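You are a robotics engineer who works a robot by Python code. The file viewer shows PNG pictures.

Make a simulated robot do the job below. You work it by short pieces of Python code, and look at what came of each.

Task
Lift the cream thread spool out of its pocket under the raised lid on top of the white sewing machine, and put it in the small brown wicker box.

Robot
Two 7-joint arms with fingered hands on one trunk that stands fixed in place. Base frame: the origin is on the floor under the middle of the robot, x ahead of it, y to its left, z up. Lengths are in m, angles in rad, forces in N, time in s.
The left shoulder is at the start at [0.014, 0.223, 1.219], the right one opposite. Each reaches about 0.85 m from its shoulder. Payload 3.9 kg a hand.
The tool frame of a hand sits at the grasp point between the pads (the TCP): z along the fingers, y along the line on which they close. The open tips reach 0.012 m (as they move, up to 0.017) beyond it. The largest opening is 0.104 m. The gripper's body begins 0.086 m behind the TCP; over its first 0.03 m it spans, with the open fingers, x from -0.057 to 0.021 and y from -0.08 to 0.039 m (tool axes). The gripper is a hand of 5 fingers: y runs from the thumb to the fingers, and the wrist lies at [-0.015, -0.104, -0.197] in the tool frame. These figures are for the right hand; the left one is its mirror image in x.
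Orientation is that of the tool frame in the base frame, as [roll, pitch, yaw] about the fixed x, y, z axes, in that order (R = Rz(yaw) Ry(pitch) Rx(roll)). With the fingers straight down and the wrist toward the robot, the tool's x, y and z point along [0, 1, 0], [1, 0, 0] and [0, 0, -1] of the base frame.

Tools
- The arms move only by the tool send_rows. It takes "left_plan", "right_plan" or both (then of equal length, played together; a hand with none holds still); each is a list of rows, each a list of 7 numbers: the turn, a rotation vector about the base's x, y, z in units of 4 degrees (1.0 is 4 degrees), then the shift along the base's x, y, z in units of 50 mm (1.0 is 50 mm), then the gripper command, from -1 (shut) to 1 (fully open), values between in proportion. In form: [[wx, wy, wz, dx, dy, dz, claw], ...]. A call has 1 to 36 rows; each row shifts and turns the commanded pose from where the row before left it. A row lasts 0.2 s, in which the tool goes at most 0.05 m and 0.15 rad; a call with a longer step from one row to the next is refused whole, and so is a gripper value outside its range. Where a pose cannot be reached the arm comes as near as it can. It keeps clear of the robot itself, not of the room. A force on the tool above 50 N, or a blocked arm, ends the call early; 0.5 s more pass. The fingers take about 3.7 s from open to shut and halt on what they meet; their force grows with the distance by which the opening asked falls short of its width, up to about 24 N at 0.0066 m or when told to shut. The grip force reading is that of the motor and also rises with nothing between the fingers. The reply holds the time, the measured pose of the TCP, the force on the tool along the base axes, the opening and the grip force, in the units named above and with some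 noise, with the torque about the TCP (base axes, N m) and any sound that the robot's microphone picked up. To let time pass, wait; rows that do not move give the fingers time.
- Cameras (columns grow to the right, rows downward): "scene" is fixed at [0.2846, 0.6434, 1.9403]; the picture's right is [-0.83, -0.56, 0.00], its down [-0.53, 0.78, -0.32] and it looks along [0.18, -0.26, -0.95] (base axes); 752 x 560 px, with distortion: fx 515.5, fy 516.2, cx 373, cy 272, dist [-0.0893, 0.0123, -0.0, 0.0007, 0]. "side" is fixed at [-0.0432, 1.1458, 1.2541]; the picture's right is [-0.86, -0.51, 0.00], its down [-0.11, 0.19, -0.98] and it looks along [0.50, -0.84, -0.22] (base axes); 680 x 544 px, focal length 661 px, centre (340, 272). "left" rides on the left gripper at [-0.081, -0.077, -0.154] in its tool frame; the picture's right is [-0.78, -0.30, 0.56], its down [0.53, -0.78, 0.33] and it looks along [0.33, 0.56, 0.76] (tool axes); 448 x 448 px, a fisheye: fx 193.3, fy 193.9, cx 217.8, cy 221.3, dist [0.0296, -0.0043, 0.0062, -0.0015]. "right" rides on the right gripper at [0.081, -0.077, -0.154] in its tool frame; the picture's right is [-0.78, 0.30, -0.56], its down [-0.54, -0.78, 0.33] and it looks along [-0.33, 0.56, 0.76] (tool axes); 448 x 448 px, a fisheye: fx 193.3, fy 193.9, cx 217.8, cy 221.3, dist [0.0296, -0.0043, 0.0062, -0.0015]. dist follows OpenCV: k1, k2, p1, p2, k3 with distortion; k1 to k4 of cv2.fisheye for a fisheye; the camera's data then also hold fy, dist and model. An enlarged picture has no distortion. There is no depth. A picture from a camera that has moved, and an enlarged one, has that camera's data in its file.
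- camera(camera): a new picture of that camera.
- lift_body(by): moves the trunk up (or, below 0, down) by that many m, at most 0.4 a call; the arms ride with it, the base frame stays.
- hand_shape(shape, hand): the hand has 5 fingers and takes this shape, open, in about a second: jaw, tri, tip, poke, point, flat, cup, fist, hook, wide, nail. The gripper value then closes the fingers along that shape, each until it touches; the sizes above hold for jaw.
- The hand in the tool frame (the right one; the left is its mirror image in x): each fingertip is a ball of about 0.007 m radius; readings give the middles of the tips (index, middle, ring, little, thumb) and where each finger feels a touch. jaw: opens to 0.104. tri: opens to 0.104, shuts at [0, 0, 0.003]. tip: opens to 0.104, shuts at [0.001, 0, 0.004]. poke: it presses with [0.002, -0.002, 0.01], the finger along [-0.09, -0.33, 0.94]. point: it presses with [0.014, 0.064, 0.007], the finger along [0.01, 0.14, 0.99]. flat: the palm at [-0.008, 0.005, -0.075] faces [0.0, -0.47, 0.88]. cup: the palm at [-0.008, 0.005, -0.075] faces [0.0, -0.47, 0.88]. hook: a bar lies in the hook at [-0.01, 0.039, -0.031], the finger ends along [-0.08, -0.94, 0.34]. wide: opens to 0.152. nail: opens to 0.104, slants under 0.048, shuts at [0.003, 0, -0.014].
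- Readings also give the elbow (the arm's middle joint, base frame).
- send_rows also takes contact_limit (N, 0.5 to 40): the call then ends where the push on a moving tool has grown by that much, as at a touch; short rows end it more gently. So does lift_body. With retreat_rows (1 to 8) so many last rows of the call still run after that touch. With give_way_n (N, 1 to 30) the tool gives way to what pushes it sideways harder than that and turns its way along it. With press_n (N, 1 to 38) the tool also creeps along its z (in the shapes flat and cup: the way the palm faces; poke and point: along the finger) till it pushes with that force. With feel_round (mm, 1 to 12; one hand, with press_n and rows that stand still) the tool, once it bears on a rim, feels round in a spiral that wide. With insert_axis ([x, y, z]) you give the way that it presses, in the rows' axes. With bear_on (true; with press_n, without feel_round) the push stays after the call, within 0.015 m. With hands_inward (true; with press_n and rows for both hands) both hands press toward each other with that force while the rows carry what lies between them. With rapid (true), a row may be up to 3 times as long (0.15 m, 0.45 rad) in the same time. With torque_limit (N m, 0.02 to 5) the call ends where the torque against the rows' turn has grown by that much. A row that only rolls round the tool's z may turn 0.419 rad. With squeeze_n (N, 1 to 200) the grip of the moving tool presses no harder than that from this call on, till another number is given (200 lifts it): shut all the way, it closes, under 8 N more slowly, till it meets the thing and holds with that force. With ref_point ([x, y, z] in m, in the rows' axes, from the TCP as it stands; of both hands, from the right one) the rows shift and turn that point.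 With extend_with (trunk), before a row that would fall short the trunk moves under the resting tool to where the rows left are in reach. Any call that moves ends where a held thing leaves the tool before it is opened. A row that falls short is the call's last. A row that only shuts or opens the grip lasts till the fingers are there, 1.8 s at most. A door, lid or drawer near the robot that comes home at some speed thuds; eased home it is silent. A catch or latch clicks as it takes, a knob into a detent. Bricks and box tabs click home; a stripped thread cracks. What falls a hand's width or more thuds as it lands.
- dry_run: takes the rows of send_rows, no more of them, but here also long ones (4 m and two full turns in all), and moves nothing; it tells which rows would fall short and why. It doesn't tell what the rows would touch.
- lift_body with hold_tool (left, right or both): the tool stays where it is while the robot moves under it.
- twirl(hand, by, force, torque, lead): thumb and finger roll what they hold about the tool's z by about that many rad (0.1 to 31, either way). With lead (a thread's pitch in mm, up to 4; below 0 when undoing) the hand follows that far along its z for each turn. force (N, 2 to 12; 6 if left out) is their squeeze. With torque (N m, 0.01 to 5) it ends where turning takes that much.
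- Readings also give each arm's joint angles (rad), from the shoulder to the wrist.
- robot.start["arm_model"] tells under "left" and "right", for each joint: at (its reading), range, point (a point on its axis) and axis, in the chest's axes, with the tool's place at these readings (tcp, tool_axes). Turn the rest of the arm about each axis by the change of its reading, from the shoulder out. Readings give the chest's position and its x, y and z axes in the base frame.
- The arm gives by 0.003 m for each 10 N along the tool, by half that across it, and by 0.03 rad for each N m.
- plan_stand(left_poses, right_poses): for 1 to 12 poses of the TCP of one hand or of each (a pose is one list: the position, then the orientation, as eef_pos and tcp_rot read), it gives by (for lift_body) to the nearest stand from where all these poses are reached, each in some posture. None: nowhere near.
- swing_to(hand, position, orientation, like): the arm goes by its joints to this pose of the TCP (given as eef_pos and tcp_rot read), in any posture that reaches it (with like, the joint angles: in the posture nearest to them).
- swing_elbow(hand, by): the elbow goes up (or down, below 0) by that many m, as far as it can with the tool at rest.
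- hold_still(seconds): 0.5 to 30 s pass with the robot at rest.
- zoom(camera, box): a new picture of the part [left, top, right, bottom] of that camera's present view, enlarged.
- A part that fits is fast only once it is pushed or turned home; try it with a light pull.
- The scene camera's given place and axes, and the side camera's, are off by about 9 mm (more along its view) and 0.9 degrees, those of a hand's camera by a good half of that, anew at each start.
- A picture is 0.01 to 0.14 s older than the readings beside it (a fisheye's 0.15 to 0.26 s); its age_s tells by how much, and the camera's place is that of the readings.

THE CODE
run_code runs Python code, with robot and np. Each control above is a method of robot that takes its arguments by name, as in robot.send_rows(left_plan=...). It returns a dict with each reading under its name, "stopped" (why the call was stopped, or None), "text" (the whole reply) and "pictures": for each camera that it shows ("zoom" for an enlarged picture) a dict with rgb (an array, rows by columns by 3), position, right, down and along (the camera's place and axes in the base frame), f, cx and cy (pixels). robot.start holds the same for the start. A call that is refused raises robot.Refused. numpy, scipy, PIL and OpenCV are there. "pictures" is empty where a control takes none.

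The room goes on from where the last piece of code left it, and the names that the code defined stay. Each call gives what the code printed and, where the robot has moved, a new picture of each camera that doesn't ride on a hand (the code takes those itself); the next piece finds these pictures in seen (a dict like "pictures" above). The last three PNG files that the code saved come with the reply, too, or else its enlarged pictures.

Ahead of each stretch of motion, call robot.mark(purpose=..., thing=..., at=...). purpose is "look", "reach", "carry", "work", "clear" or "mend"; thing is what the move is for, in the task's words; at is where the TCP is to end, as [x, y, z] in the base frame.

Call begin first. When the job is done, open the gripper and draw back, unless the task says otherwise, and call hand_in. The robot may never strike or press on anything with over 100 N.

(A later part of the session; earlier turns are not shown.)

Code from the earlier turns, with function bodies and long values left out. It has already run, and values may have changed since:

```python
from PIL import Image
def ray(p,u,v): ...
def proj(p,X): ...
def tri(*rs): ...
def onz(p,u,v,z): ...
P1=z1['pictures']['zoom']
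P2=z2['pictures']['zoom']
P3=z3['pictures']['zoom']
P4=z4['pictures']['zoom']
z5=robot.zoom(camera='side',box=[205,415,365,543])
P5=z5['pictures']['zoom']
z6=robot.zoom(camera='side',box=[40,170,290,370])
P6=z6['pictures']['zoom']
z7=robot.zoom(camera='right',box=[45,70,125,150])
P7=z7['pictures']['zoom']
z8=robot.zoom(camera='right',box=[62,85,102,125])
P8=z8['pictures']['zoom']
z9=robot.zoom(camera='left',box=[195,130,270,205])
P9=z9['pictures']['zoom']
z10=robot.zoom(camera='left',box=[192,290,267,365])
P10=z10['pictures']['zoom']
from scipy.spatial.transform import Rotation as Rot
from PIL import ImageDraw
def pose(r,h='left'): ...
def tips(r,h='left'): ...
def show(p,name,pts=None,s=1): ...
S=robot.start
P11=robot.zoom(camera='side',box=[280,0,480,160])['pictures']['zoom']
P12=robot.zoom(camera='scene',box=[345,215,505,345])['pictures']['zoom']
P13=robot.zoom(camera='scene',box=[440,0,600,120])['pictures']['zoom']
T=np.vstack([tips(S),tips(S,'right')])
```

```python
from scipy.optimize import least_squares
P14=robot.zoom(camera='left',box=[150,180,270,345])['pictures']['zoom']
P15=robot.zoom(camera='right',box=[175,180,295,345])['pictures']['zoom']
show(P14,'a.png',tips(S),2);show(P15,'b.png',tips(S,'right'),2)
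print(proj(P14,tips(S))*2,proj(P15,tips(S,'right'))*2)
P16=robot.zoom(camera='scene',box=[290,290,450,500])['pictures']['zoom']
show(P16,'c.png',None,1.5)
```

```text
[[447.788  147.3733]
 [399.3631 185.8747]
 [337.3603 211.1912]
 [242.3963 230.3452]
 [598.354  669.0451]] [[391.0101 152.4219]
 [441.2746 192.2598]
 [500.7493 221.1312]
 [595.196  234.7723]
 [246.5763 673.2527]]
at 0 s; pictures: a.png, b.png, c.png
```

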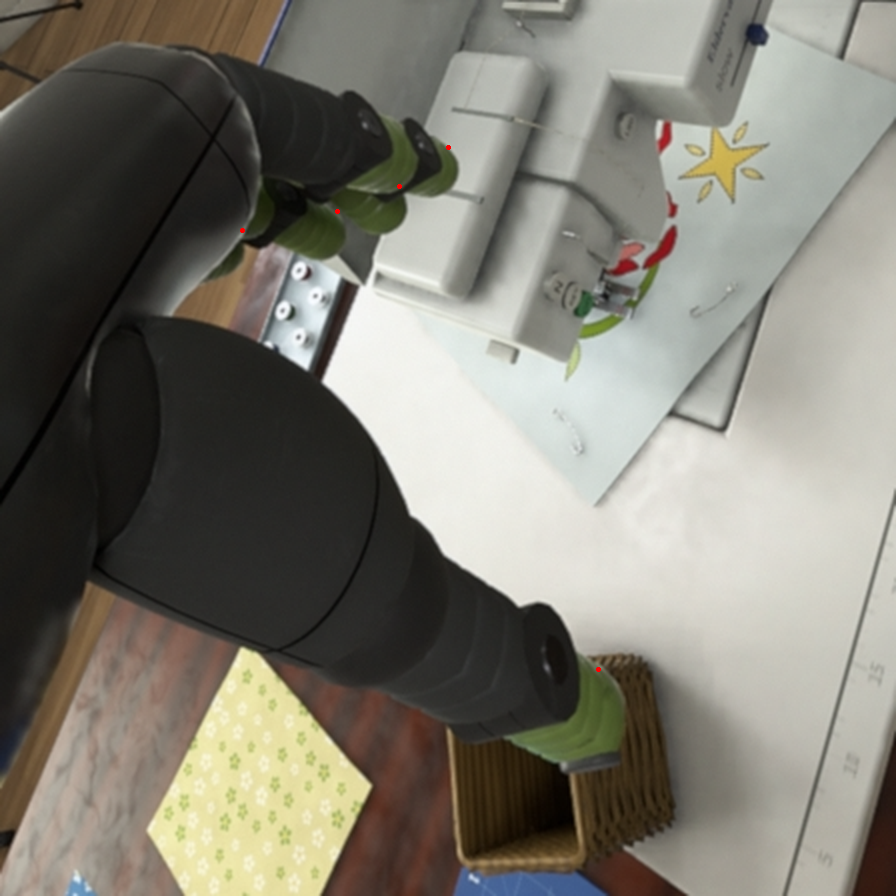

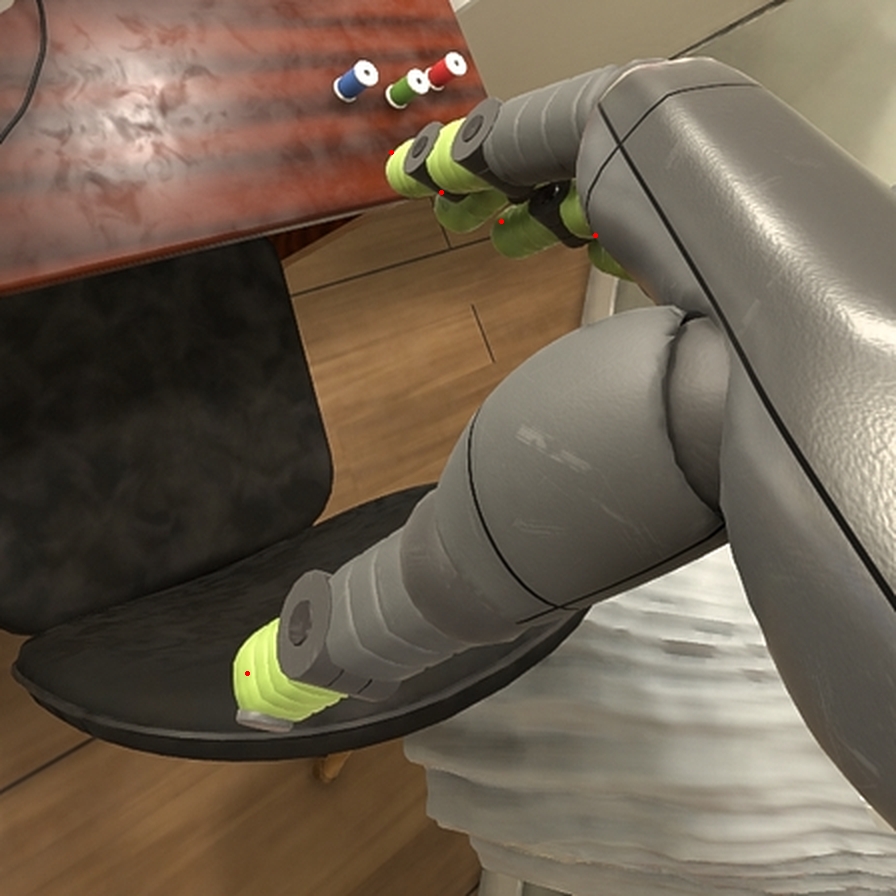

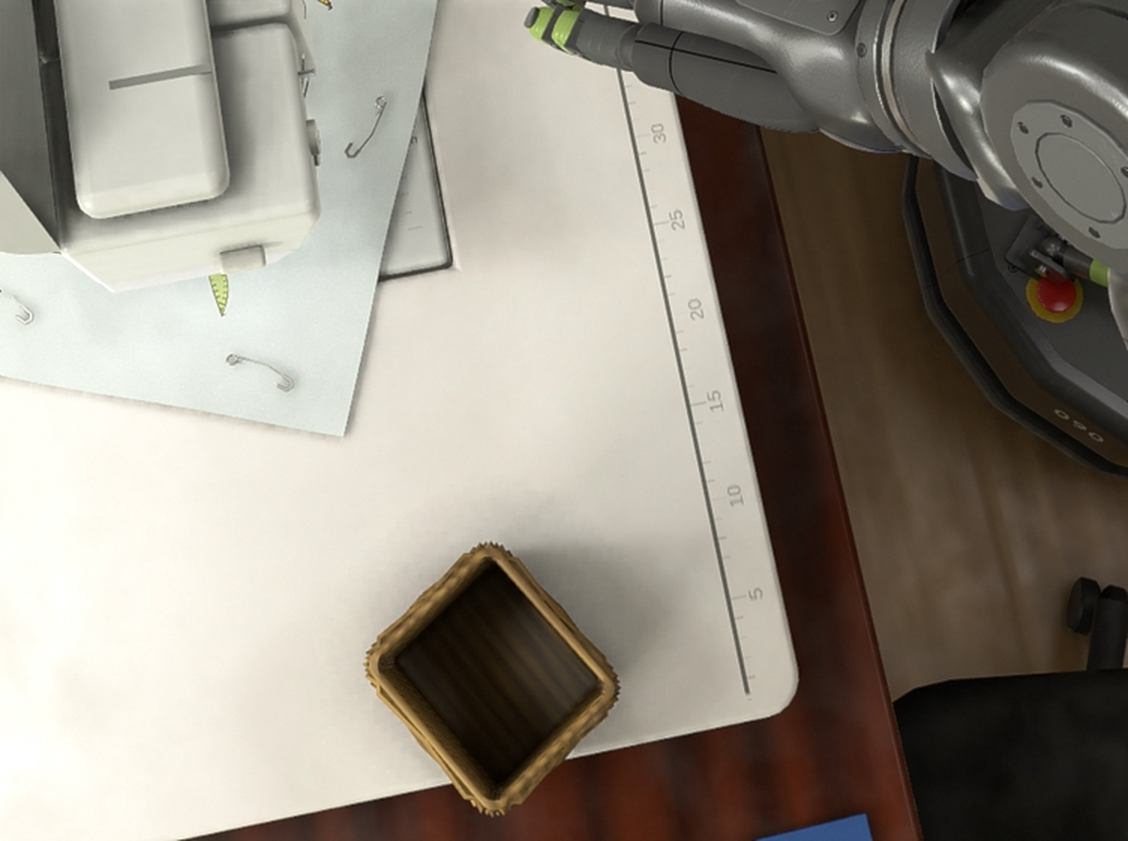

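```python
cams=['scene','side','left','right']
def ob(c,p,u,v,s=1): return (c,p,(u+.5)/s-.5,(v+.5)/s-.5)
sc=lambda p,u,v,s=1:ob('scene',p,u,v,s); sd=lambda p,u,v,s=1:ob('side',p,u,v,s)
lf=lambda p,u,v,s=2:ob('left',p,u,v,s); rt=lambda p,u,v,s=2:ob('right',p,u,v,s)
OBS={
'A':[sc(P1,437,167),sd(P2,411,214),lf(P9,516,398),rt(P8,765,648)],
'B':[sc(P1,293,189),sd(P2,253,223),lf(P9,374,402),rt(P8,721,483)],
'C':[sc(P1,315,389),lf(P9,291,623),rt(P8,264,361)],
'D':[sc(P1,465,363),lf(P9,433,630),rt(P8,302,546)],
'tstart':[sc(P1,372,287),lf(P9,362,517),rt(P8,444,426)],
'hole':[sc(P1,372,330),sd(P2,322,246),lf(P9,364,573)],
'guide':[sc(P1,400,406),lf(P9,331,659),rt(P8,160,388)],
'bend':[sc(P1,363,467),lf(P9,256,719),sd(P2,295,248)],
'pin':[lf(P9,641,161),sd(P2,456,152),sc(P3,363,177)],
'box0':[sc(P4,372,84),sd(P5,331,79)],
'box1':[sc(P4,203,249),sd(P5,85,187),lf(P10,270,586)],
'box2':[sc(P4,381,455),sd(P5,336,322),lf(P10,478,582)],
'box3':[sc(P4,549,285),sd(P5,586,190)],
'cloth':[sc(P16,343,436,1.5),lf(P14,596,504),sd(P5,37,376)],
'spin':[sc(P16,380,103,1.5),lf(P14,731,289),sd(P5,148,61)],
'ruler0':[sc(P16,748,694,1.5),lf(P10,829,709)],
'lidft':[sc(P3,211,20),sd(P6,213,45)],
'lidnt':[sc(P3,246,410),sd(P6,153,121)],
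'lidnb':[sc(P3,307,508),sd(P6,206,420)],
'lidfb':[sc(P3,265,90),sd(P6,252,220)],
'mcorner':[sc(P1,599,441),lf(P9,533,766),rt(P8,122,714)],
'blue':[rt(P15,366,73),sd(P6,567,417),sc(S['pictures']['scene'],319.5,71)],
}
TL=tips(S);TR=tips(S,'right')
KN=[(TL[0],sd(P11,236,528,1.5)),(TL[1],sd(P11,192,530,1.5)),(TL[2],sd(P11,146,508,1.5)),(TL[3],sd(P11,118,414,1.5)),(TL[4],sd(P11,676,513,1.5)),
(TR[0],sd(P11,573,688,1.5)),(TR[4],sd(P11,895,688,1.5)),(TL[3],sc(P12,170,523,1.5)),(TR[0],sc(P13,164,492,1.5)),(TR[4],sc(P13,571,687,1.5)),
(TL[0],lf(P14,428,168)),(TL[1],lf(P14,378,205)),(TL[2],lf(P14,317,231)),(TL[4],lf(P14,580,707)),
(TR[0],rt(P15,414,169)),(TR[1],rt(P15,462,205)),(TR[2],rt(P15,519,232)),(TR[4],rt(P15,276,676))]
def cray(o,x):
    c,p,u,v=o
    org,d=ray(p,u,v); M=np.stack([p['right'],p['down'],p['along']],1)
    return org+M@x[3:], M@Rot.from_rotvec(x[:3]).apply(np.linalg.solve(M,d)), M
def ba():
    names=list(OBS)
    X0=np.array([tri(*[ray(*o[1:]) for o in OBS[n]])[0] for n in names])
    def res(x):
        C=x[:24].reshape(4,6);X=x[24:].reshape(-1,3);r=[]
        for i,c in enumerate(cams):
            k=1 if i<2 else .6
            r+=list(C[i,:3]/(0.011*k))+list(C[i,3:]/(np.array([.006,.006,.01])*k))
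        for n,Xp in zip(names,X):
            for o in OBS[n]:
                org,d,M=cray(o,C[cams.index(o[0])]); r+=list(np.cross(Xp-org,d)/(0.0006 if n[:3] not in('lid','blu','box') else 0.0015))
        for Xp,o in KN:
            org,d,M=cray(o,C[cams.index(o[0])]); r+=list(np.cross(Xp-org,d)/0.001)
        return np.array(r)
    s=least_squares(res,np.r_[np.zeros(24),X0.ravel()],loss='soft_l1',x_scale=0.01)
    C=dict(zip(cams,s.x[:24].reshape(4,6)));X=dict(zip(names,s.x[24:].reshape(-1,3)))
    for c in C: print(c,C[c])
    for n in X: print(n,X[n],[round(1000*np.linalg.norm(np.cross(X[n]-cray(o,C[o[0]])[0],cray(o,C[o[0]])[1])),1) for o in OBS[n]])
    print([round(1000*np.linalg.norm(np.cross(Xp-cray(o,C[o[0]])[0],cray(o,C[o[0]])[1])),1) for Xp,o in KN])
    return C,X
CAL,X=ba()
```

```text
scene [ 0.0114  0.0137 -0.0022  0.0009  0.0012 -0.0119]
side [ 0.002   0.0033 -0.0038 -0.0015 -0.0058  0.0059]
left [ 0.0057  0.016  -0.0045  0.001  -0.0037  0.0026]
right [ 0.0041 -0.0081  0.0007 -0.0038 -0.0024 -0.006 ]
A [0.6873 0.3955 1.042 ] [np.float64(0.4), np.float64(0.1), np.float64(0.3), np.float64(0.9)]
B [0.7213 0.429  1.0417] [np.float64(0.6), np.float64(0.3), np.float64(0.4), np.float64(0.1)]
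C [0.6708 0.4791 1.0415] [np.float64(0.3), np.float64(0.6), np.float64(0.5)]
D [0.6367 0.445  1.0422] [np.float64(0.3), np.float64(0.5), np.float64(0.2)]
tstart [0.6717 0.4445 1.0563] [np.float64(0.1), np.float64(0.1), np.float64(0.1)]
hole [0.667  0.4537 1.0449] [np.float64(0.2), np.float64(0.3), np.float64(0.6)]
guide [0.6412 0.4703 1.0512] [np.float64(0.2), np.float64(0.3), np.float64(0.1)]
bend [0.6359 0.4943 1.0561] [np.float64(0.2), np.float64(0.2), np.float64(0.1)]
pin [0.7231 0.3358 1.0484] [np.float64(0.3), np.float64(0.4), np.float64(0.1)]
box0 [0.3234 0.634  0.9546] [np.float64(0.3), np.float64(0.3)]
box1 [0.3286 0.716  0.9636] [np.float64(15.1), np.float64(1.3), np.float64(69.8)]
box2 [0.2572 0.7216 0.9541] [np.float64(1.0), np.float64(3.1), np.float64(59.6)]
box3 [0.2425 0.6523 0.9564] [np.float64(0.3), np.float64(0.3)]
cloth [0.427  0.6271 0.8397] [np.float64(0.8), np.float64(0.9), np.float64(0.4)]
spin [0.5153 0.4699 0.844 ] [np.float64(1.7), np.float64(0.7), np.float64(0.4)]
ruler0 [0.1786 0.6151 0.8441] [np.float64(0.3), np.float64(0.3)]
lidft [0.9003 0.3188 1.1534] [np.float64(0.4), np.float64(0.4)]
lidnt [0.6155 0.6041 1.1543] [np.float64(0.0), np.float64(0.0)]
lidnb [0.5559 0.6384 1.0346] [np.float64(0.8), np.float64(0.9)]
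lidfb [0.8837 0.3081 1.0366] [np.float64(1.1), np.float64(1.3)]
mcorner [0.5891 0.4399 1.0305] [np.float64(0.2), np.float64(0.4), np.float64(0.3)]
blue [ 0.9544 -0.1065  0.7813] [np.float64(0.6), np.float64(1.4), np.float64(1.5)]
[np.float64(1.6), np.float64(0.5), np.float64(0.5), np.float64(0.8), np.float64(0.3), np.float64(0.2), np.float64(0.7), np.float64(0.8), np.float64(0.5), np.float64(0.7), np.float64(0.3), np.float64(0.6), np.float64(0.0), np.float64(0.4), np.float64(0.5), np.float64(0.3), np.float64(0.5), np.float64(0.7)]
at 0 s; pictures: none, as the robot has not moved
```

```python
OBS['box1']=[sc(P4,203,249),sd(P5,85,187)]
OBS['box2']=[sc(P4,381,455),sd(P5,336,322),lf(P10,270,586)]
OBS['box3']=[sc(P4,549,285),sd(P5,586,190),lf(P10,478,582)]
CAL,X=ba()
def fix(p,c):
    M=np.stack([p['right'],p['down'],p['along']],1);x=CAL[c]
    M2=M@Rot.from_rotvec(x[:3]).as_matrix()
    q=dict(p);q['position']=p['position']+M@x[3:];q['right'],q['down'],q['along']=M2.T
    return q
u=(X['A']+X['B']-X['C']-X['D']);u[2]=0;print('len',np.linalg.norm(u)/2);u/=np.linalg.norm(u);n=np.cross([0,0,1],u);ez=np.array([0,0,1.])
pc=(X['A']+X['B']+X['C']+X['D'])/4
print(u,n,pc)
loc=lambda P:np.array([(P-pc)@u,(P-pc)@n,P[2]])
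for k in X: print(k,loc(X[k]))
L=0.039;rad=0.0142
th=np.linspace(0,2*np.pi,30)
circ=lambda c,r:c+r*(np.outer(np.cos(th),n)+np.outer(np.sin(th),ez))
pts=np.vstack([circ(X['hole'],rad),circ(X['hole']+L*u,rad)])
show(fix(P1,'scene'),'a.png',pts,1.5);show(fix(P9,'left'),'b.png',pts,2);show(fix(P8,'right'),'c.png',pts,2)
```

```text
scene [ 0.0095  0.0143 -0.0021  0.0001 -0.0001 -0.0135]
side [ 0.0023  0.0033 -0.0037 -0.0017 -0.0051  0.0043]
left [ 0.0036  0.0142 -0.0053  0.0015 -0.0043  0.0015]
right [ 0.0044 -0.0095  0.0008 -0.0035 -0.0023 -0.0059]
A [0.6875 0.3961 1.0419] [np.float64(0.4), np.float64(0.1), np.float64(0.3), np.float64(0.9)]
B [0.7214 0.4297 1.0415] [np.float64(0.7), np.float64(0.3), np.float64(0.5), np.float64(0.2)]
C [0.671  0.4798 1.0414] [np.float64(0.2), np.float64(0.5), np.float64(0.5)]
D [0.6368 0.4457 1.042 ] [np.float64(0.3), np.float64(0.6), np.float64(0.2)]
tstart [0.6718 0.4452 1.0562] [np.float64(0.1), np.float64(0.1), np.float64(0.1)]
hole [0.6671 0.4543 1.0447] [np.float64(0.2), np.float64(0.3), np.float64(0.6)]
guide [0.6413 0.471  1.0511] [np.float64(0.2), np.float64(0.3), np.float64(0.1)]
bend [0.636  0.495  1.0558] [np.float64(0.3), np.float64(0.2), np.float64(0.1)]
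pin [0.7232 0.3364 1.0483] [np.float64(0.2), np.float64(0.4), np.float64(0.2)]
box0 [0.323  0.6351 0.9542] [np.float64(0.2), np.float64(0.2)]
box1 [0.3387 0.7063 0.9545] [np.float64(0.4), np.float64(0.4)]
box2 [0.2578 0.7242 0.9552] [np.float64(0.7), np.float64(1.2), np.float64(0.4)]
box3 [0.2415 0.6538 0.9564] [np.float64(0.5), np.float64(0.5), np.float64(0.6)]
cloth [0.4265 0.6282 0.8392] [np.float64(0.9), np.float64(0.6), np.float64(0.3)]
spin [0.5151 0.4708 0.8435] [np.float64(1.6), np.float64(0.6), np.float64(0.3)]
ruler0 [0.1772 0.6163 0.8417] [np.float64(0.0), np.float64(0.0)]
lidft [0.9005 0.3193 1.1534] [np.float64(0.3), np.float64(0.3)]
lidnt [0.6159 0.6048 1.1542] [np.float64(0.1), np.float64(0.1)]
lidnb [0.556  0.6393 1.0343] [np.float64(0.9), np.float64(0.9)]
lidfb [0.8837 0.3088 1.0365] [np.float64(1.2), np.float64(1.4)]
mcorner [0.5891 0.4406 1.0303] [np.float64(0.1), np.float64(0.3), np.float64(0.3)]
blue [ 0.9536 -0.1053  0.7814] [np.float64(0.5), np.float64(1.2), np.float64(1.3)]
[np.float64(1.5), np.float64(0.3), np.float64(0.4), np.float64(1.0), np.float64(0.4), np.float64(0.3), np.float64(0.6), np.float64(1.0), np.float64(0.5), np.float64(0.7), np.float64(0.2), np.float64(0.6), np.float64(0.1), np.float64(0.9), np.float64(0.5), np.float64(0.3), np.float64(0.5), np.float64(0.6)]
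len 0.07100623849981463
[ 0.7124 -0.7017  0.    ] [ 0.7017  0.7124 -0.    ] [0.6792 0.4379 1.0417]
A [ 0.0352 -0.0239  1.0419]
B [0.0358 0.0239 1.0415]
C [-0.0353  0.0242  1.0414]
D [-0.0357 -0.0242  1.042 ]
tstart [-0.0104  0.0001  1.0562]
hole [-0.0201  0.0033  1.0447]
guide [-0.0502 -0.0029  1.0511]
bend [-0.0708  0.0104  1.0558]
pin [ 0.1026 -0.0414  1.0483]
box0 [-0.3921 -0.1094  0.9542]
box1 [-0.4309 -0.0476  0.9545]
box2 [-0.5011 -0.0916  0.9552]
box3 [-0.4633 -0.1533  0.9564]
cloth [-0.3136 -0.0417  0.8392]
spin [-0.14   -0.0917  0.8435]
ruler0 [-0.4828 -0.2251  0.8417]
lidft [0.2409 0.0709 1.1534]
lidnt [-0.1622  0.0746  1.1542]
lidnb [-0.2291  0.0571  1.0343]
lidfb [0.2363 0.0516 1.0365]
mcorner [-0.0661 -0.0613  1.0303]
blue [ 0.5767 -0.1944  0.7814]
at 0 s; pictures: a.png, b.png, c.png
```

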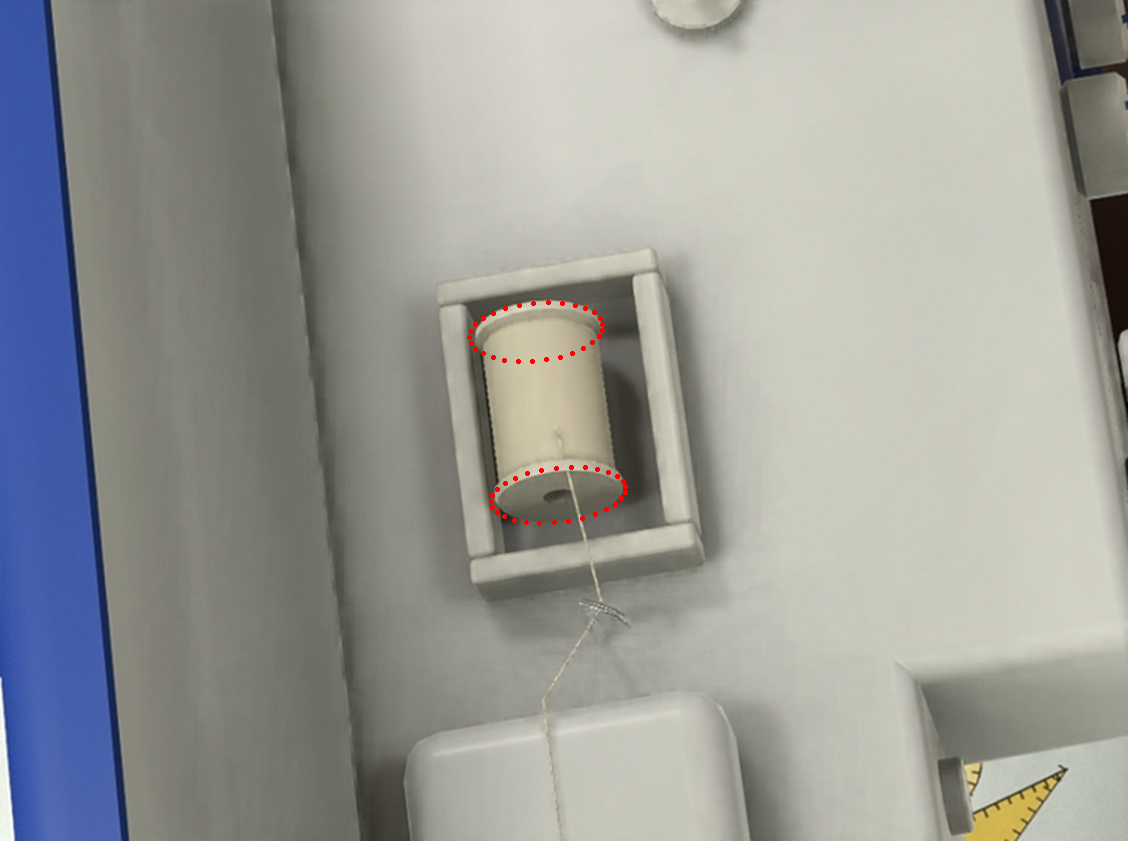

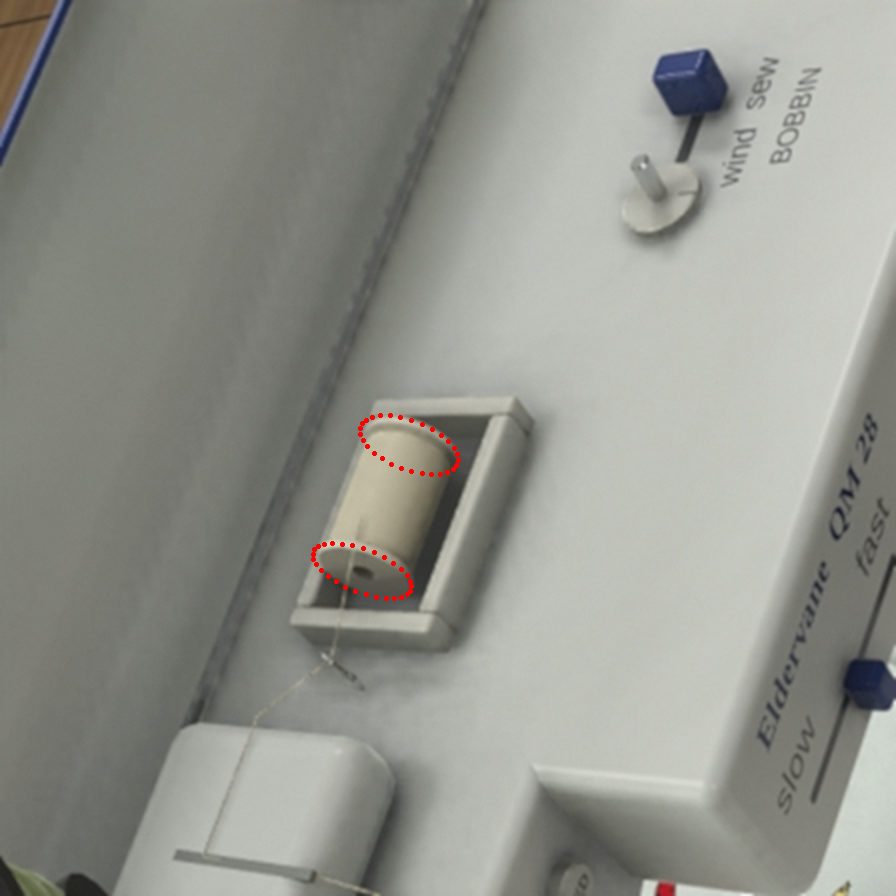

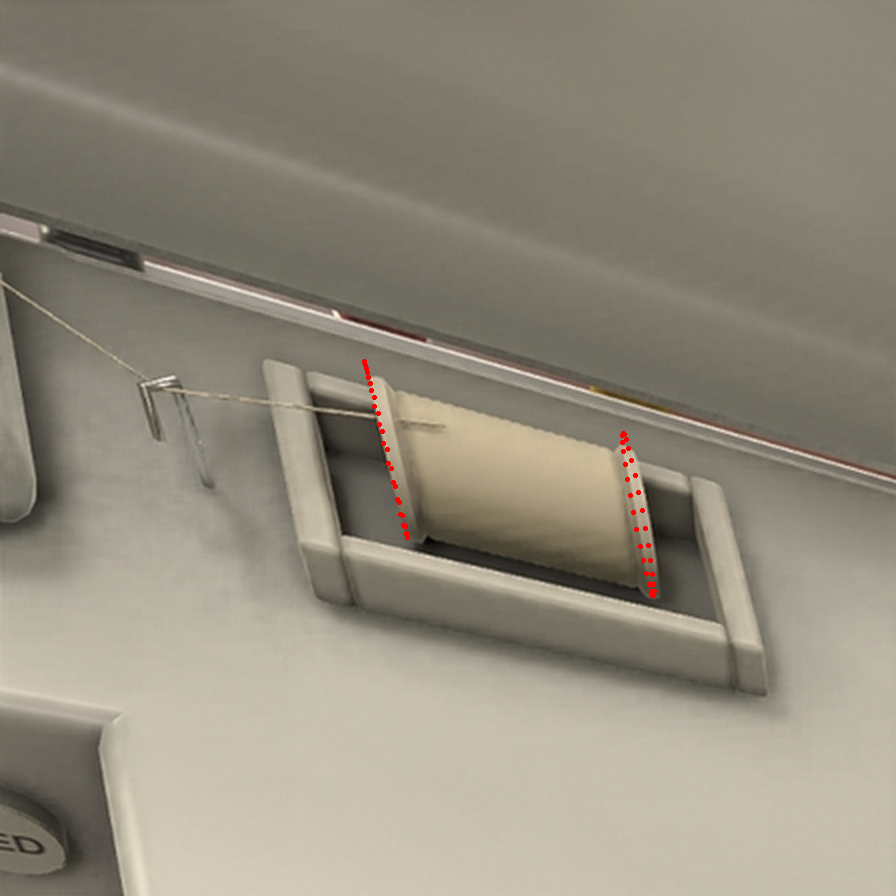

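```python
spool=pc+0.003*n; spool[2]=1.0438
def Rhead(deg,pitch=0,roll=0):
    # heading of tool y in the floor plane, then lean about tool x and tool y
    return (Rot.from_euler('xyz',[np.pi,0,np.radians(deg+90)])*Rot.from_euler('x',np.radians(pitch))*Rot.from_euler('y',np.radians(roll))).as_matrix()
hd=np.degrees(np.arctan2(n[1],n[0])); Rg=Rhead(hd); print(hd,Rg,spool)
def bez(P,s):
    P=[np.array(p,float) for p in P]
    while len(P)>1: P=[a+(b-a)*s for a,b in zip(P,P[1:])]
    return P[0]
ss=lambda t:(lambda t:t*t*(3-2*t))(np.clip(t,0,1))
def mkrows(P,R0,R1,N,g0,g1=None,rspan=(0,1),gspan=(0,1)):
    g1=g0 if g1 is None else g1
    sg=np.linspace(0,1,400);Q=np.array([bez(P,s) for s in sg]);al=np.r_[0,np.cumsum(np.linalg.norm(np.diff(Q,axis=0),axis=1))]
    rv=Rot.from_matrix(R1@R0.T).as_rotvec();rows=[];pp=Q[0];pa=0
    for i in range(1,N+1):
        t=i/N;p=bez(P,np.interp(ss(t)*al[-1],al,sg));a=ss((t-rspan[0])/(rspan[1]-rspan[0]))
        g=g0+(g1-g0)*np.clip((t-gspan[0])/(gspan[1]-gspan[0]),0,1)
        rows.append([float(v) for v in [*(rv*(a-pa)/np.radians(4)),*((p-pp)/0.05),g]]);pp=p;pa=a
    return rows
gw=lambda w:2*w/0.104-1
t0,R0=pose(S)
pre=spool+[0,0,0.04]
rows1=mkrows([t0,pre+[-0.06,-0.03,0.13],pre+[0,0,0.06]-0.01*n,pre],R0,Rg,20,1,gw(0.042),rspan=(0,.8),gspan=(0,.65))
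boxc=np.mean([X['box%d'%i] for i in range(4)],0);print(boxc)
g=gw(.042)
extra=[[0,0,0,0,0,-0.03/.05,g],[0,0,0,*((-0.02*n+[0,0,0.07])/.05),g],[0,0,-hd/4,*((boxc+[0,0,0.06]-(spool+[0,0,.08]-0.02*n))/.05),g],[0,0,0,0,0,-0.1/.05,g]]
print(robot.dry_run(left_plan=rows1+extra)['text'])
print(robot.plan_stand(left_poses=[[*(spool+[0,0,.01]),np.pi,0,np.radians(hd+90)],[*(boxc-[0,0,.04]),np.pi,0,np.pi/2]])['text'])
```

```text
45.434342958304526 [[-0.7124  0.7017  0.    ]
 [ 0.7017  0.7124  0.    ]
 [ 0.      0.     -1.    ]] [0.6813 0.44   1.0438]
[0.2903 0.6799 0.9551]
left hand would fall short: row 17, 18, 19, 20, 21, 22 (row 17: joint 1, 2 at its end (1 is at the shoulder); short by 0.02 m and 0.0 rad; another posture of the arm reaches the last pose; with extend_with the robot looks for a place from which the rows are in reach)
left fingertips at the last pose, as now bent (base frame): [[0.348, 0.673, 0.913], [0.349, 0.69, 0.912], [0.35, 0.707, 0.916], [0.347, 0.722, 0.935], [0.231, 0.679, 0.914]]
by: -0.1
at 0 s; pictures: scene, side
```

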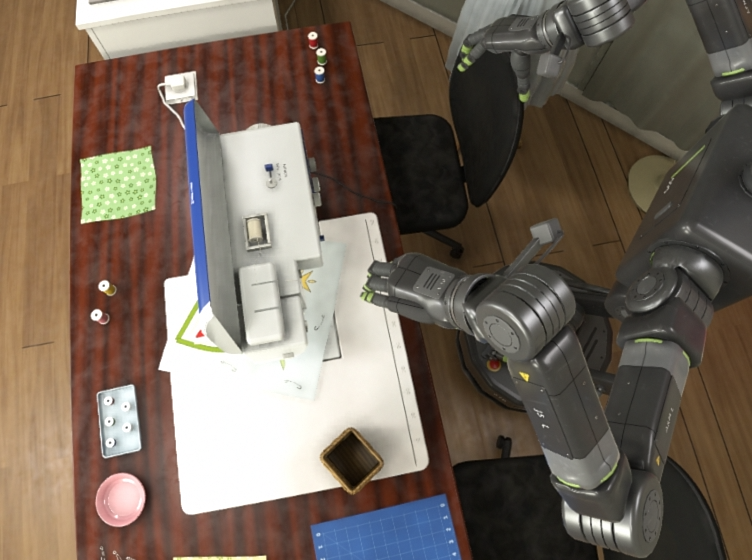

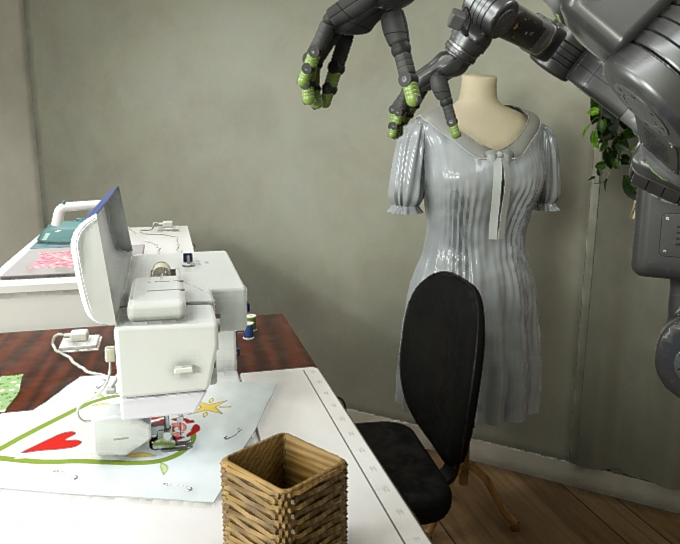

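```python
AM=S['arm_model']['left'];q0=np.array(AM['at']);rng=np.array(AM['range'])
def fk(q,r=S,full=False):
    Rr=np.eye(3);t=np.zeros(3);pts=[]
    for i in range(7):
        p=np.array(AM['point'][i]);a=np.array(AM['axis'][i]);a/=np.linalg.norm(a)
        pts.append(Rr@p+t)
        Ri=Rot.from_rotvec(a*(q[i]-q0[i])).as_matrix()
        t=t+Rr@(p-Ri@p);Rr=Rr@Ri
    C=np.array(r['chest axes']).T;c=np.array(r['chest position'])
    T=c+C@(Rr@np.array(AM['tcp'])+t);Rt=C@Rr@np.array(AM['tool_axes']).T
    if full: return T,Rt,np.array([c+C@p for p in pts])
    return T,Rt
print(fk(q0,full=True))
def ik(T,Rt,qi,r=S):
    def f(q):
        a,b=fk(q,r);return np.r_[a-T,0.2*Rot.from_matrix(b@Rt.T).as_rotvec(),0.0005*(q-qi)]
    s=least_squares(f,np.clip(qi,rng[:,0]+1e-3,rng[:,1]-1e-3),bounds=(rng[:,0],rng[:,1]))
    return s.x,np.linalg.norm(s.fun[:6])
G=spool+[0,0,0.01]
for name,Rr in [('across',Rg),('across p5',Rhead(hd,-5)),('across p10',Rhead(hd,-10)),('ends',Rhead(hd-90)),('ends r15',Rhead(hd-90,0,15)),('ends r25',Rhead(hd-90,0,25))]:
    q,e=ik(G,Rr,q0);T_,R_,pts=fk(q,full=True)
    print(name,Rr[:,2],q,round(e,4),'elbow',pts[3],'wrist',pts[5])
    print('  ',robot.plan_stand(left_poses=[[*G,*Rot.from_matrix(Rr).as_euler('xyz')]])['text'])
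    rows=mkrows([t0,G+[-0.06,-0.03,0.16],G+[0,0,0.09]-0.01*n,G],R0,Rr,22,1,gw(0.042),rspan=(0,.8),gspan=(0,.65))
    print('  ',robot.dry_run(left_plan=rows)['text'].split('\n')[0])
```

```text
(array([0.3315, 0.4469, 1.2916]), array([[-0.0005,  1.    ,  0.0002],
       [ 1.    ,  0.0005,  0.0007],
       [ 0.0006,  0.0002, -1.    ]]), array([[ 0.0136,  0.1531,  1.2199],
       [ 0.0136,  0.2226,  1.22  ],
       [ 0.0046,  0.3181,  1.2417],
       [-0.0014,  0.5391,  1.3055],
       [ 0.073 ,  0.5268,  1.3693],
       [ 0.227 ,  0.4616,  1.4888],
       [ 0.2601,  0.4617,  1.4449]]))
across [ 0.  0. -1.] [ 1.3771  0.4991 -0.7334  0.7129  0.4067 -1.4126  0.7823] 0.0 elbow [0.3044 0.3676 1.174 ] wrist [0.5973 0.376  1.251 ]
   by: -0.1
   left hand would fall short: row 18, 19, 21 (row 18: joint 1, 2 at its end (1 is at the shoulder); short by 0.02 m and 0.0 rad; another posture of the arm reaches the last pose; with extend_with the robot looks for a place from which the rows are in reach)
across p5 [ 0.0612  0.0621 -0.9962] [ 1.3042  0.532  -0.7113  0.8582  0.3325 -1.4154  0.841 ] 0.0 elbow [0.2955 0.3775 1.1546] wrist [0.5855 0.364  1.2412]
   by: -0.1
   left hand would fall short: row 19, 20 (row 19: joint 1, 2 at its end (1 is at the shoulder); short by 0.014 m and 0.0 rad; another posture of the arm reaches the last pose; with extend_with the robot looks for a place from which the rows are in reach)
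across p10 [ 0.1219  0.1237 -0.9848] [ 1.2402  0.5544 -0.6947  0.972   0.2542 -1.407   0.8921] 0.0 elbow [0.2873 0.3841 1.1382] wrist [0.5744 0.3527 1.2299]
   by: -0.1
   left hand would fall short: row 20 (row 20: joint 1, 2 at its end (1 is at the shoulder); short by 0.007 m and 0.0 rad; another posture of the arm reaches the last pose; with extend_with the robot looks for a place from which the rows are in reach)
ends [ 0. -0. -1.] [ 1.5711  0.4894 -0.4724  0.1276  1.0814 -1.33   -1.2314] 0.0297 elbow [0.3072 0.3685 1.2339] wrist [0.5783 0.5032 1.2469]
   by: None
   left hand would fall short: row 15, 16, 17, 18, 19 (row 15: joint 1, 2 at its end (1 is at the shoulder); short by 0.019 m and 0.035 rad; no clear posture reaches the last pose from here; it does with the tool turned by [0.367, -0.367, 0.0] rad about the base axes; with extend_with the robot looks for a place from which the rows are in reach)
ends r15 [ 0.1816  0.1844 -0.9659] [ 1.4682  0.5281 -0.5207  0.3614  1.0755 -1.2777 -1.2212] 0.0 elbow [0.3016 0.3791 1.2038] wrist [0.5812 0.4872 1.2482]
   by: None
   left hand would fall short: row 18, 19, 20 (row 18: joint 1, 2, 5 at its end (1 is at the shoulder); short by 0.016 m and 0.0 rad; another posture of the arm reaches the last pose; with extend_with the robot looks for a place from which the rows are in reach)
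ends r25 [ 0.2966  0.3011 -0.9063] [ 1.2613  0.6496 -0.5487  0.8029  1.0623 -1.2046 -1.0589] 0.0 elbow [0.2724 0.4124 1.1513] wrist [0.5579 0.4636 1.2389]
   by: -0.1
   every row is in reach
at 0 s; pictures: scene, side
```

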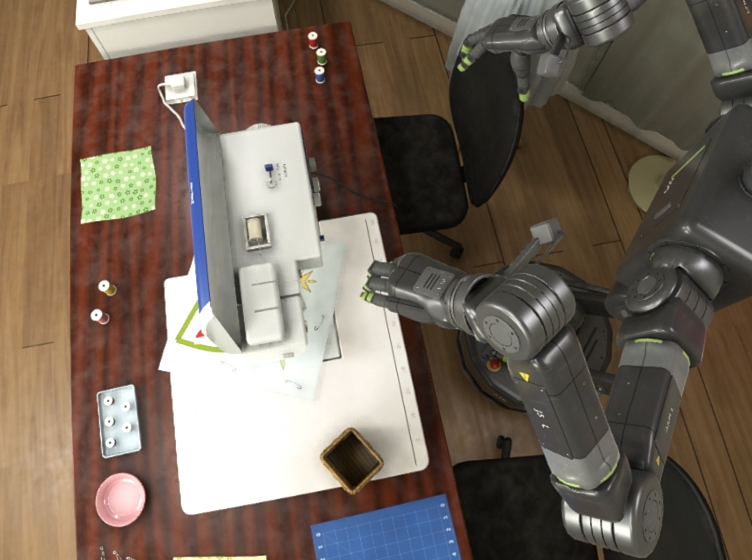

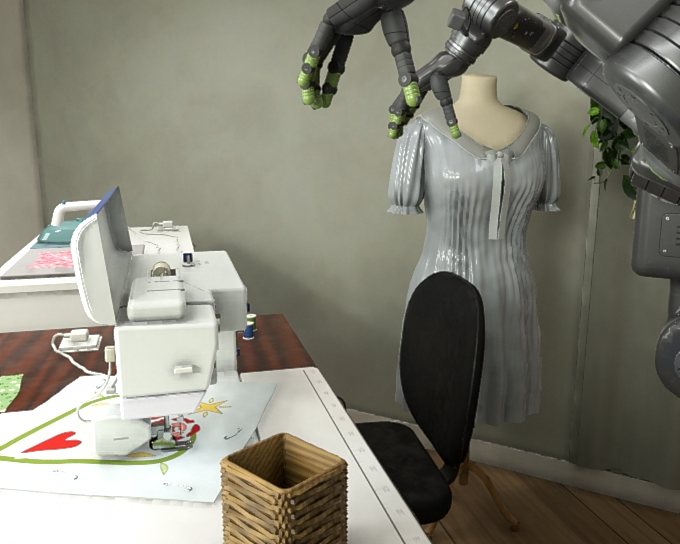

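```python
W=spool-0.075*n+[0,0,0.115]
for seed in [q0,np.array([1.2,.7,-.6,1.2,.4,-1.5,.8]),np.array([1.5,.9,-1.2,1.2,.9,-1.4,.6]),np.array([1.0,.6,-.3,1.2,.0,-1.5,.8])]:
    q,e=ik(W,Rg,seed);print(q,e,fk(q,full=True)[2][3])
    qg,e=ik(G,Rg,q);print('   grasp',qg,e,fk(qg,full=True)[2][3])
    for h in (-13,10,28):
        qq=qg
        for s in np.linspace(0,1,12):
            qq,e=ik(bez([G,G+[0,0,.12],boxc+[0,0,.25],boxc-[0,0,.035]],s),Rhead(hd+(h-hd)*s),qq)
        print('   box',h,qq,round(e,4),fk(qq,full=True)[2][3])
qW,e=ik(W,Rg,q0)
for s in np.linspace(0,1,11):
    a,b,p=fk(q0+(qW-q0)*s,full=True);print(a,loc(a),np.degrees(Rot.from_matrix(b).as_euler('xyz')),p[3])
```

```text
[-0.9245  2.5652  0.7583  1.1059  1.6223 -1.1916  1.2189] 4.677884373450763e-06 [0.2498 0.3896 1.375 ]
   grasp [-1.1519  2.5656  0.6757  0.9186  1.6434 -0.9001  1.1701] 0.01671394900875114 [0.2786 0.3905 1.3166]
   box -13 [-0.4291  1.0821  0.8163  1.2386  1.5554 -1.2997 -0.9278] 0.0 [-0.0343  0.5187  1.0868]
   box 10 [-0.4795  0.9713  0.8943  1.463   1.257  -1.1916 -0.416 ] 0.0 [-0.0567  0.5019  1.0626]
   box 28 [-0.5096  0.9369  0.8829  1.5969  1.0068 -1.1627  0.0244] 0.0 [-0.066   0.4957  1.0563]
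[ 1.4146  0.5373 -0.6502  1.1054  0.3855 -1.8182  0.8304] 7.151855507400524e-07 [0.2998 0.3798 1.1871]
   grasp [ 1.3631  0.4845 -0.6732  0.7128  0.3566 -1.4203  0.7629] 2.017334099553894e-06 [0.3055 0.3641 1.1704]
   box -13 [-0.016   0.8854  0.9205  1.2386  1.1291 -1.6142 -1.0011] 0.0 [0.02   0.4863 1.0247]
   box 10 [-0.08    0.7783  0.9699  1.463   0.9306 -1.4974 -0.5773] 0.0 [0.0042 0.4643 0.9982]
   box 28 [-0.1209  0.7324  0.9431  1.5968  0.7455 -1.4369 -0.2109] 0.0 [-0.0059  0.4537  0.9877]
[ 1.6394  0.6796 -1.1819  1.1053  0.8138 -1.6758  1.041 ] 8.66009121807657e-07 [0.2792 0.4141 1.2422]
   grasp [ 1.5147  0.5799 -1.2092  0.7127  0.7812 -1.3259  0.9129] 2.0548932995985935e-06 [0.2977 0.3864 1.2072]
   box -13 [ 1.4963  1.7825 -1.8641  1.2383  2.3378 -0.8386 -1.1328] 0.0 [-0.0368  0.5469  1.2186]
   box 10 [ 1.4886  1.8718 -1.8435  1.4627  1.9104 -0.5986 -0.4257] 0.0 [-0.0652  0.5412  1.2221]
   box 28 [ 1.3521  1.8862 -1.7547  1.5967  1.4263 -0.5367  0.3254] 0.0 [-0.0679  0.5401  1.2355]
[ 1.3318  0.4014 -0.3469  1.1054  0.0829 -1.8571  0.662 ] 8.629849249087699e-07 [0.3128 0.3443 1.1622]
   grasp [ 1.306   0.3924 -0.3508  0.7129  0.0772 -1.4449  0.6503] 1.9923727757357114e-06 [0.3123 0.3415 1.1542]
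   box -13 [ 0.1574  0.8046  1.      1.2386  0.919  -1.7437 -1.0803] 0.0 [0.0551 0.4703 1.0087]
   box 10 [ 0.1077  0.6897  1.0414  1.4629  0.7455 -1.6298 -0.6962] 0.0 [0.0464 0.4444 0.9803]
   box 28 [ 0.0766  0.6288  1.0139  1.5968  0.5763 -1.5596 -0.3686] 0.0 [0.0402 0.429  0.9662]
[0.3315 0.4469 1.2916] [-0.254  -0.2375  1.2916] [179.9886  -0.0374  90.0284] [-0.0014  0.5391  1.3055]
[0.3499 0.4611 1.2938] [-0.2508 -0.2145  1.2938] [-178.3807    0.7592   98.1202] [0.0035 0.5316 1.3301]
[0.3717 0.472  1.2956] [-0.243  -0.1915  1.2956] [-177.3176    0.7363  105.5177] [0.0149 0.5222 1.3539]
[0.397  0.479  1.2958] [-0.2299 -0.1687  1.2958] [-176.8869    0.2172  112.103 ] [0.0325 0.511  1.3754]
[0.4259 0.4815 1.2934] [-0.2111 -0.1466  1.2934] [-177.0346   -0.503   117.8159] [0.0556 0.4981 1.3933]
[0.458 0.479 1.287] [-0.1865 -0.1259  1.287 ] [-177.6181   -1.185   122.6421] [0.0834 0.4836 1.4063]
[0.4925 0.4713 1.2754] [-0.1564 -0.1071  1.2754] [-178.442    -1.6561  126.6028] [0.1149 0.4675 1.4136]
[0.5285 0.4581 1.2574] [-0.1216 -0.0913  1.2574] [-179.2899   -1.8077  129.7526] [0.1487 0.4499 1.4144]
[0.5643 0.4394 1.2322] [-0.0829 -0.0795  1.2322] [-179.9511   -1.5852  132.1817] [0.1834 0.431  1.4083]
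[0.5983 0.4155 1.1994] [-0.0419 -0.0727  1.1994] [179.7614  -0.9759 134.0193] [0.2176 0.4108 1.3951]
[0.6286 0.3866 1.1588] [-0.     -0.072   1.1588] [179.9998   0.0006 135.4337] [0.2498 0.3896 1.375 ]
at 0 s; pictures: none, as the robot has not moved
```

```python
for Wt in [W, spool-0.10*n+[0,0,0.13]]:
  for seed in [np.array([1.5,.9,-1.2,1.2,.9,-1.4,.6]),np.array([1.9,.7,-1.8,1.1,1.3,-1.5,1.1]),np.array([1.2,.7,-.6,1.2,.4,-1.5,.8])]:
    qW,e=ik(Wt,Rg,seed);print(qW,e)
    for s in np.linspace(0,1,9):
        a,b,p=fk(q0+(qW-q0)*s,full=True);d=(Wt-t0)/np.linalg.norm(Wt-t0)
        print('  ',a,loc(a)[:2],round(np.linalg.norm(np.cross(a-t0,d)),3),np.degrees(Rot.from_matrix(b).as_euler('xyz')).round(),p[3])
```

```text
[ 1.6394  0.6796 -1.1819  1.1053  0.8138 -1.6758  1.041 ] 8.66009121807657e-07
   [0.3315 0.4469 1.2916] [-0.254  -0.2375] 0.004 [180.  -0.  90.] [-0.0014  0.5391  1.3055]
   [0.354  0.4893 1.2567] [-0.2678 -0.1915] 0.05 [-179.    9.  100.] [0.012  0.5483 1.2607]
   [0.3847 0.5121 1.2136] [-0.2619 -0.1537] 0.09 [-176.   15.  109.] [0.0383 0.5499 1.2218]
   [0.4232 0.5145 1.1706] [-0.2361 -0.125 ] 0.114 [-171.   19.  117.] [0.0749 0.5438 1.1925]
   [0.4669 0.4994 1.1353] [-0.1944 -0.1051] 0.121 [-166.   19.  123.] [0.1184 0.5304 1.1756]
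   [0.5119 0.4727 1.1131] [-0.1436 -0.0926] 0.112 [-164.   16.  127.] [0.1648 0.51   1.1726]
   [0.5551 0.4412 1.1077] [-0.0907 -0.0846] 0.089 [-165.   11.  130.] [0.2097 0.4832 1.1836]
   [0.5946 0.4113 1.122 ] [-0.0416 -0.0783] 0.052 [-171.    5.  132.] [0.249  0.4509 1.2076]
   [0.6286 0.3866 1.1588] [-0.    -0.072] 0.0 [-180.    0.  135.] [0.2792 0.4141 1.2422]
[ 1.9507  0.6993 -1.7973  1.1052  1.2178 -1.4546  1.1775] 2.6033014316110174e-07
   [0.3315 0.4469 1.2916] [-0.254  -0.2375] 0.004 [180.  -0.  90.] [-0.0014  0.5391  1.3055]
   [0.356  0.4796 1.2469] [-0.2595 -0.197 ] 0.047 [-178.   12.  100.] [0.011  0.5483 1.2601]
   [0.3911 0.4881 1.1969] [-0.2405 -0.1663] 0.082 [-172.   20.  109.] [0.0388 0.5498 1.2224]
   [0.4338 0.4741 1.1507] [-0.2002 -0.1464] 0.101 [-165.   24.  116.] [0.0783 0.5436 1.1975]
   [0.4789 0.4449 1.1151] [-0.1476 -0.1355] 0.106 [-159.   24.  121.] [0.1244 0.5299 1.1886]
   [0.522  0.4114 1.094 ] [-0.0934 -0.1291] 0.103 [-157.   20.  125.] [0.1711 0.5096 1.1971]
   [0.5614 0.3855 1.0906] [-0.0471 -0.1199] 0.09 [-160.   13.  127.] [0.2126 0.4835 1.2221]
   [0.5974 0.3761 1.1096] [-0.015  -0.1014] 0.059 [-168.    6.  130.] [0.2438 0.4528 1.2611]
   [0.6286 0.3866 1.1588] [ 0.    -0.072] 0.0 [-180.   -0.  135.] [0.261  0.4185 1.31  ]
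[ 1.4146  0.5373 -0.6502  1.1054  0.3855 -1.8182  0.8304] 7.151855507400524e-07
   [0.3315 0.4469 1.2916] [-0.254  -0.2375] 0.004 [180.  -0.  90.] [-0.0014  0.5391  1.3055]
   [0.355  0.498  1.2642] [-0.2732 -0.1846] 0.055 [179.   6. 100.] [0.0152 0.5487 1.2567]
   [0.3848 0.5315 1.2259] [-0.2754 -0.1398] 0.101 [-180.   12.  109.] [0.0437 0.5493 1.2132]
   [0.4219 0.5444 1.1847] [-0.2581 -0.1046] 0.131 [-176.   15.  117.] [0.082  0.5409 1.1784]
   [0.4649 0.5373 1.1486] [-0.2224 -0.0795] 0.142 [-173.   16.  123.] [0.127  0.5236 1.1548]
   [0.5107 0.5133 1.1242] [-0.173  -0.0645] 0.133 [-170.   14.  127.] [0.1751 0.498  1.144 ]
   [0.5554 0.4772 1.1162] [-0.1158 -0.0588] 0.105 [-170.   10.  130.] [0.2225 0.4648 1.1465]
   [0.5958 0.4337 1.1274] [-0.0565 -0.0614] 0.06 [-173.    5.  133.] [0.2652 0.4251 1.1614]
   [0.6286 0.3866 1.1588] [-0.    -0.072] 0.0 [180.   0. 135.] [0.2998 0.3798 1.1871]
[ 1.6535  0.6958 -1.1701  1.2067  0.8275 -1.7563  1.0904] 9.828202192743357e-07
   [0.3315 0.4469 1.2916] [-0.254  -0.2375] 0.004 [180.  -0.  90.] [-0.0014  0.5391  1.3055]
   [0.3512 0.4862 1.2563] [-0.2676 -0.1957] 0.049 [-179.    8.  100.] [0.0116 0.5482 1.2612]
   [0.3794 0.5057 1.2146] [-0.2612 -0.162 ] 0.089 [-175.   15.  109.] [0.0374 0.5499 1.2229]
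   [0.4157 0.5055 1.1744] [-0.2352 -0.1367] 0.113 [-170.   18.  116.] [0.0735 0.5442 1.1942]
   [0.4572 0.4886 1.1426] [-0.1937 -0.1196] 0.12 [-166.   18.  122.] [0.1166 0.5313 1.1778]
   [0.5002 0.4606 1.124 ] [-0.1434 -0.1093] 0.111 [-164.   15.  126.] [0.1625 0.5116 1.1752]
   [0.5416 0.4279 1.1215] [-0.091  -0.1036] 0.088 [-165.   10.  129.] [0.2069 0.4857 1.1866]
   [0.5791 0.3961 1.1374] [-0.042 -0.1  ] 0.051 [-171.    5.  132.] [0.2458 0.4543 1.2109]
   [0.6111 0.3687 1.1738] [-0.    -0.097] 0.0 [-180.    0.  135.] [0.2757 0.4184 1.2459]
[ 1.9899  0.7195 -1.7884  1.2066  1.2217 -1.5194  1.234 ] 5.527958557457349e-07
   [0.3315 0.4469 1.2916] [-0.254  -0.2375] 0.004 [180.  -0.  90.] [-0.0014  0.5391  1.3055]
   [0.3534 0.4767 1.2478] [-0.2594 -0.2009] 0.047 [-177.   11.  100.] [0.0103 0.5482 1.2607]
   [0.3862 0.4823 1.2003] [-0.2399 -0.1739] 0.081 [-172.   20.  108.] [0.0376 0.5499 1.2239]
   [0.4269 0.4661 1.1579] [-0.1995 -0.1569] 0.1 [-165.   23.  115.] [0.0766 0.5441 1.1998]
   [0.4701 0.4352 1.1266] [-0.1471 -0.1486] 0.104 [-160.   23.  120.] [0.1221 0.5311 1.192 ]
   [0.5113 0.4003 1.1094] [-0.0932 -0.1445] 0.099 [-158.   19.  124.] [0.168  0.5116 1.2017]
   [0.5487 0.3726 1.1085] [-0.0471 -0.1381] 0.084 [-160.   13.  126.] [0.2085 0.4865 1.228 ]
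   [0.5823 0.3608 1.1277] [-0.0149 -0.1229] 0.055 [-168.    6.  130.] [0.2382 0.4569 1.2683]
   [0.6111 0.3687 1.1738] [ 0.    -0.097] 0.0 [-180.   -0.  135.] [0.2535 0.4237 1.3182]
[ 1.4138  0.5425 -0.6452  1.2068  0.3967 -1.9108  0.8638] 6.217981399677836e-07
   [0.3315 0.4469 1.2916] [-0.254  -0.2375] 0.004 [180.  -0.  90.] [-0.0014  0.5391  1.3055]
   [0.3523 0.4949 1.2625] [-0.2729 -0.1887] 0.054 [179.   6. 100.] [0.0151 0.5487 1.2569]
   [0.3798 0.5248 1.2244] [-0.2742 -0.1481] 0.1 [-179.   11.  109.] [0.0434 0.5494 1.2135]
   [0.4149 0.5345 1.1851] [-0.2561 -0.1166] 0.129 [-176.   14.  116.] [0.0815 0.541  1.1788]
   [0.4559 0.5251 1.1521] [-0.2203 -0.0945] 0.141 [-172.   14.  122.] [0.1263 0.524  1.1553]
   [0.4996 0.4996 1.1313] [-0.1712 -0.082 ] 0.132 [-170.   12.  126.] [0.1743 0.4986 1.1444]
   [0.5424 0.4624 1.1268] [-0.1146 -0.0785] 0.105 [-170.    9.  130.] [0.2215 0.4657 1.1468]
   [0.5807 0.4177 1.1408] [-0.056  -0.0835] 0.06 [-173.    4.  132.] [0.2642 0.4263 1.1616]
   [0.6111 0.3687 1.1738] [-0.    -0.097] 0.0 [180.   0. 135.] [0.2989 0.3814 1.1871]
at 0 s; pictures: none, as the robot has not moved
```

```python
W=spool-0.10*n+[0,0,0.13]
qW,e=ik(W,Rg,np.array([1.5,.9,-1.2,1.2,.9,-1.4,.6]))
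robot.mark(purpose='reach',thing='cream thread spool',at=[float(v) for v in spool+[0,0,0.009]])
r=robot.hand_shape(shape='tip',hand='left')
r=robot.swing_to(hand='left',position=[float(v) for v in W],orientation=[float(np.pi),0.0,float(np.radians(hd+90))],like=[float(v) for v in qW])
print(r['text'])
def zoomat(cam,P,half):
    base=S['pictures'][cam] if cam in('scene','side') else robot.camera(camera=cam)['pictures'][cam]
    c=proj(fix(base,cam),P)[0];H,Wd=base['rgb'].shape[:2]
    box=[int(max(0,c[0]-half)),int(max(0,c[1]-half)),int(min(Wd,c[0]+half)),int(min(H,c[1]+half))]
    return fix(robot.zoom(camera=cam,box=box)['pictures']['zoom'],cam)
t,R=pose(r)
Qa=zoomat('side',t-[0,0,0.03],100);Qb=zoomat('scene',(t+spool)/2,80);Qc=zoomat('left',(t+spool)/2,90)
show(Qa,'a.png',tips(r),1.5);show(Qb,'b.png',tips(r),1.5);show(Qc,'c.png',np.vstack([tips(r)]+[X[k] for k in 'ABCD']),2)
```

```text
time: 4.8
left_eef_pos: [0.6108, 0.3692, 1.1735]
left_tcp_rot: [3.14, -0.002, 2.362]
left_contact_force: [-0.5, -0.5, 0.2]
left_torque: [-0.02, -0.01, 0.0]
left_width: 0.0982
left_grasp_force: 0.0
left_shape: tip
left_fingertips: [[0.0003, 0.0578, 0.0018], [0.0091, -0.004, -0.0467], [0.0254, -0.0066, -0.0544], [0.037, -0.0085, -0.0615], [0.001, -0.0598, 0.0013]]
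left_joint angles: [1.623, 0.688, -1.108, 1.222, 0.784, -1.787, 1.075]
left_elbow: [0.2787, 0.4184, 1.238]
right_eef_pos: [0.4353, 0.0419, 1.2487]
right_tcp_rot: [-3.14, 0.001, 1.57]
right_contact_force: [-0.1, -0.1, -0.4]
right_torque: [-0.01, -0.01, -0.02]
right_width: 0.1038
right_grasp_force: 0.1
right_shape: jaw
right_fingertips: [[0.0061, 0.0585, 0.0033], [-0.0115, 0.0586, 0.0044], [-0.028, 0.0585, -0.0003], [-0.0433, 0.0573, -0.0183], [-0.0009, -0.0587, 0.0015]]
right_joint angles: [2.213, 0.208, -1.574, 1.634, -1.588, 1.566, -1.716]
right_elbow: [0.2785, -0.271, 1.4097]
trunk travel left (down, up): [-0.333, 0.058]
chest position: [-0.0236, 0.0021, 1.2208]
chest axes: [[0.9999, 0.0, -0.0151], [0.0, 1.0, -0.0015], [0.0151, 0.0015, 0.9999]]
at 5 s; pictures: scene, side, a.png, b.png, c.png
```

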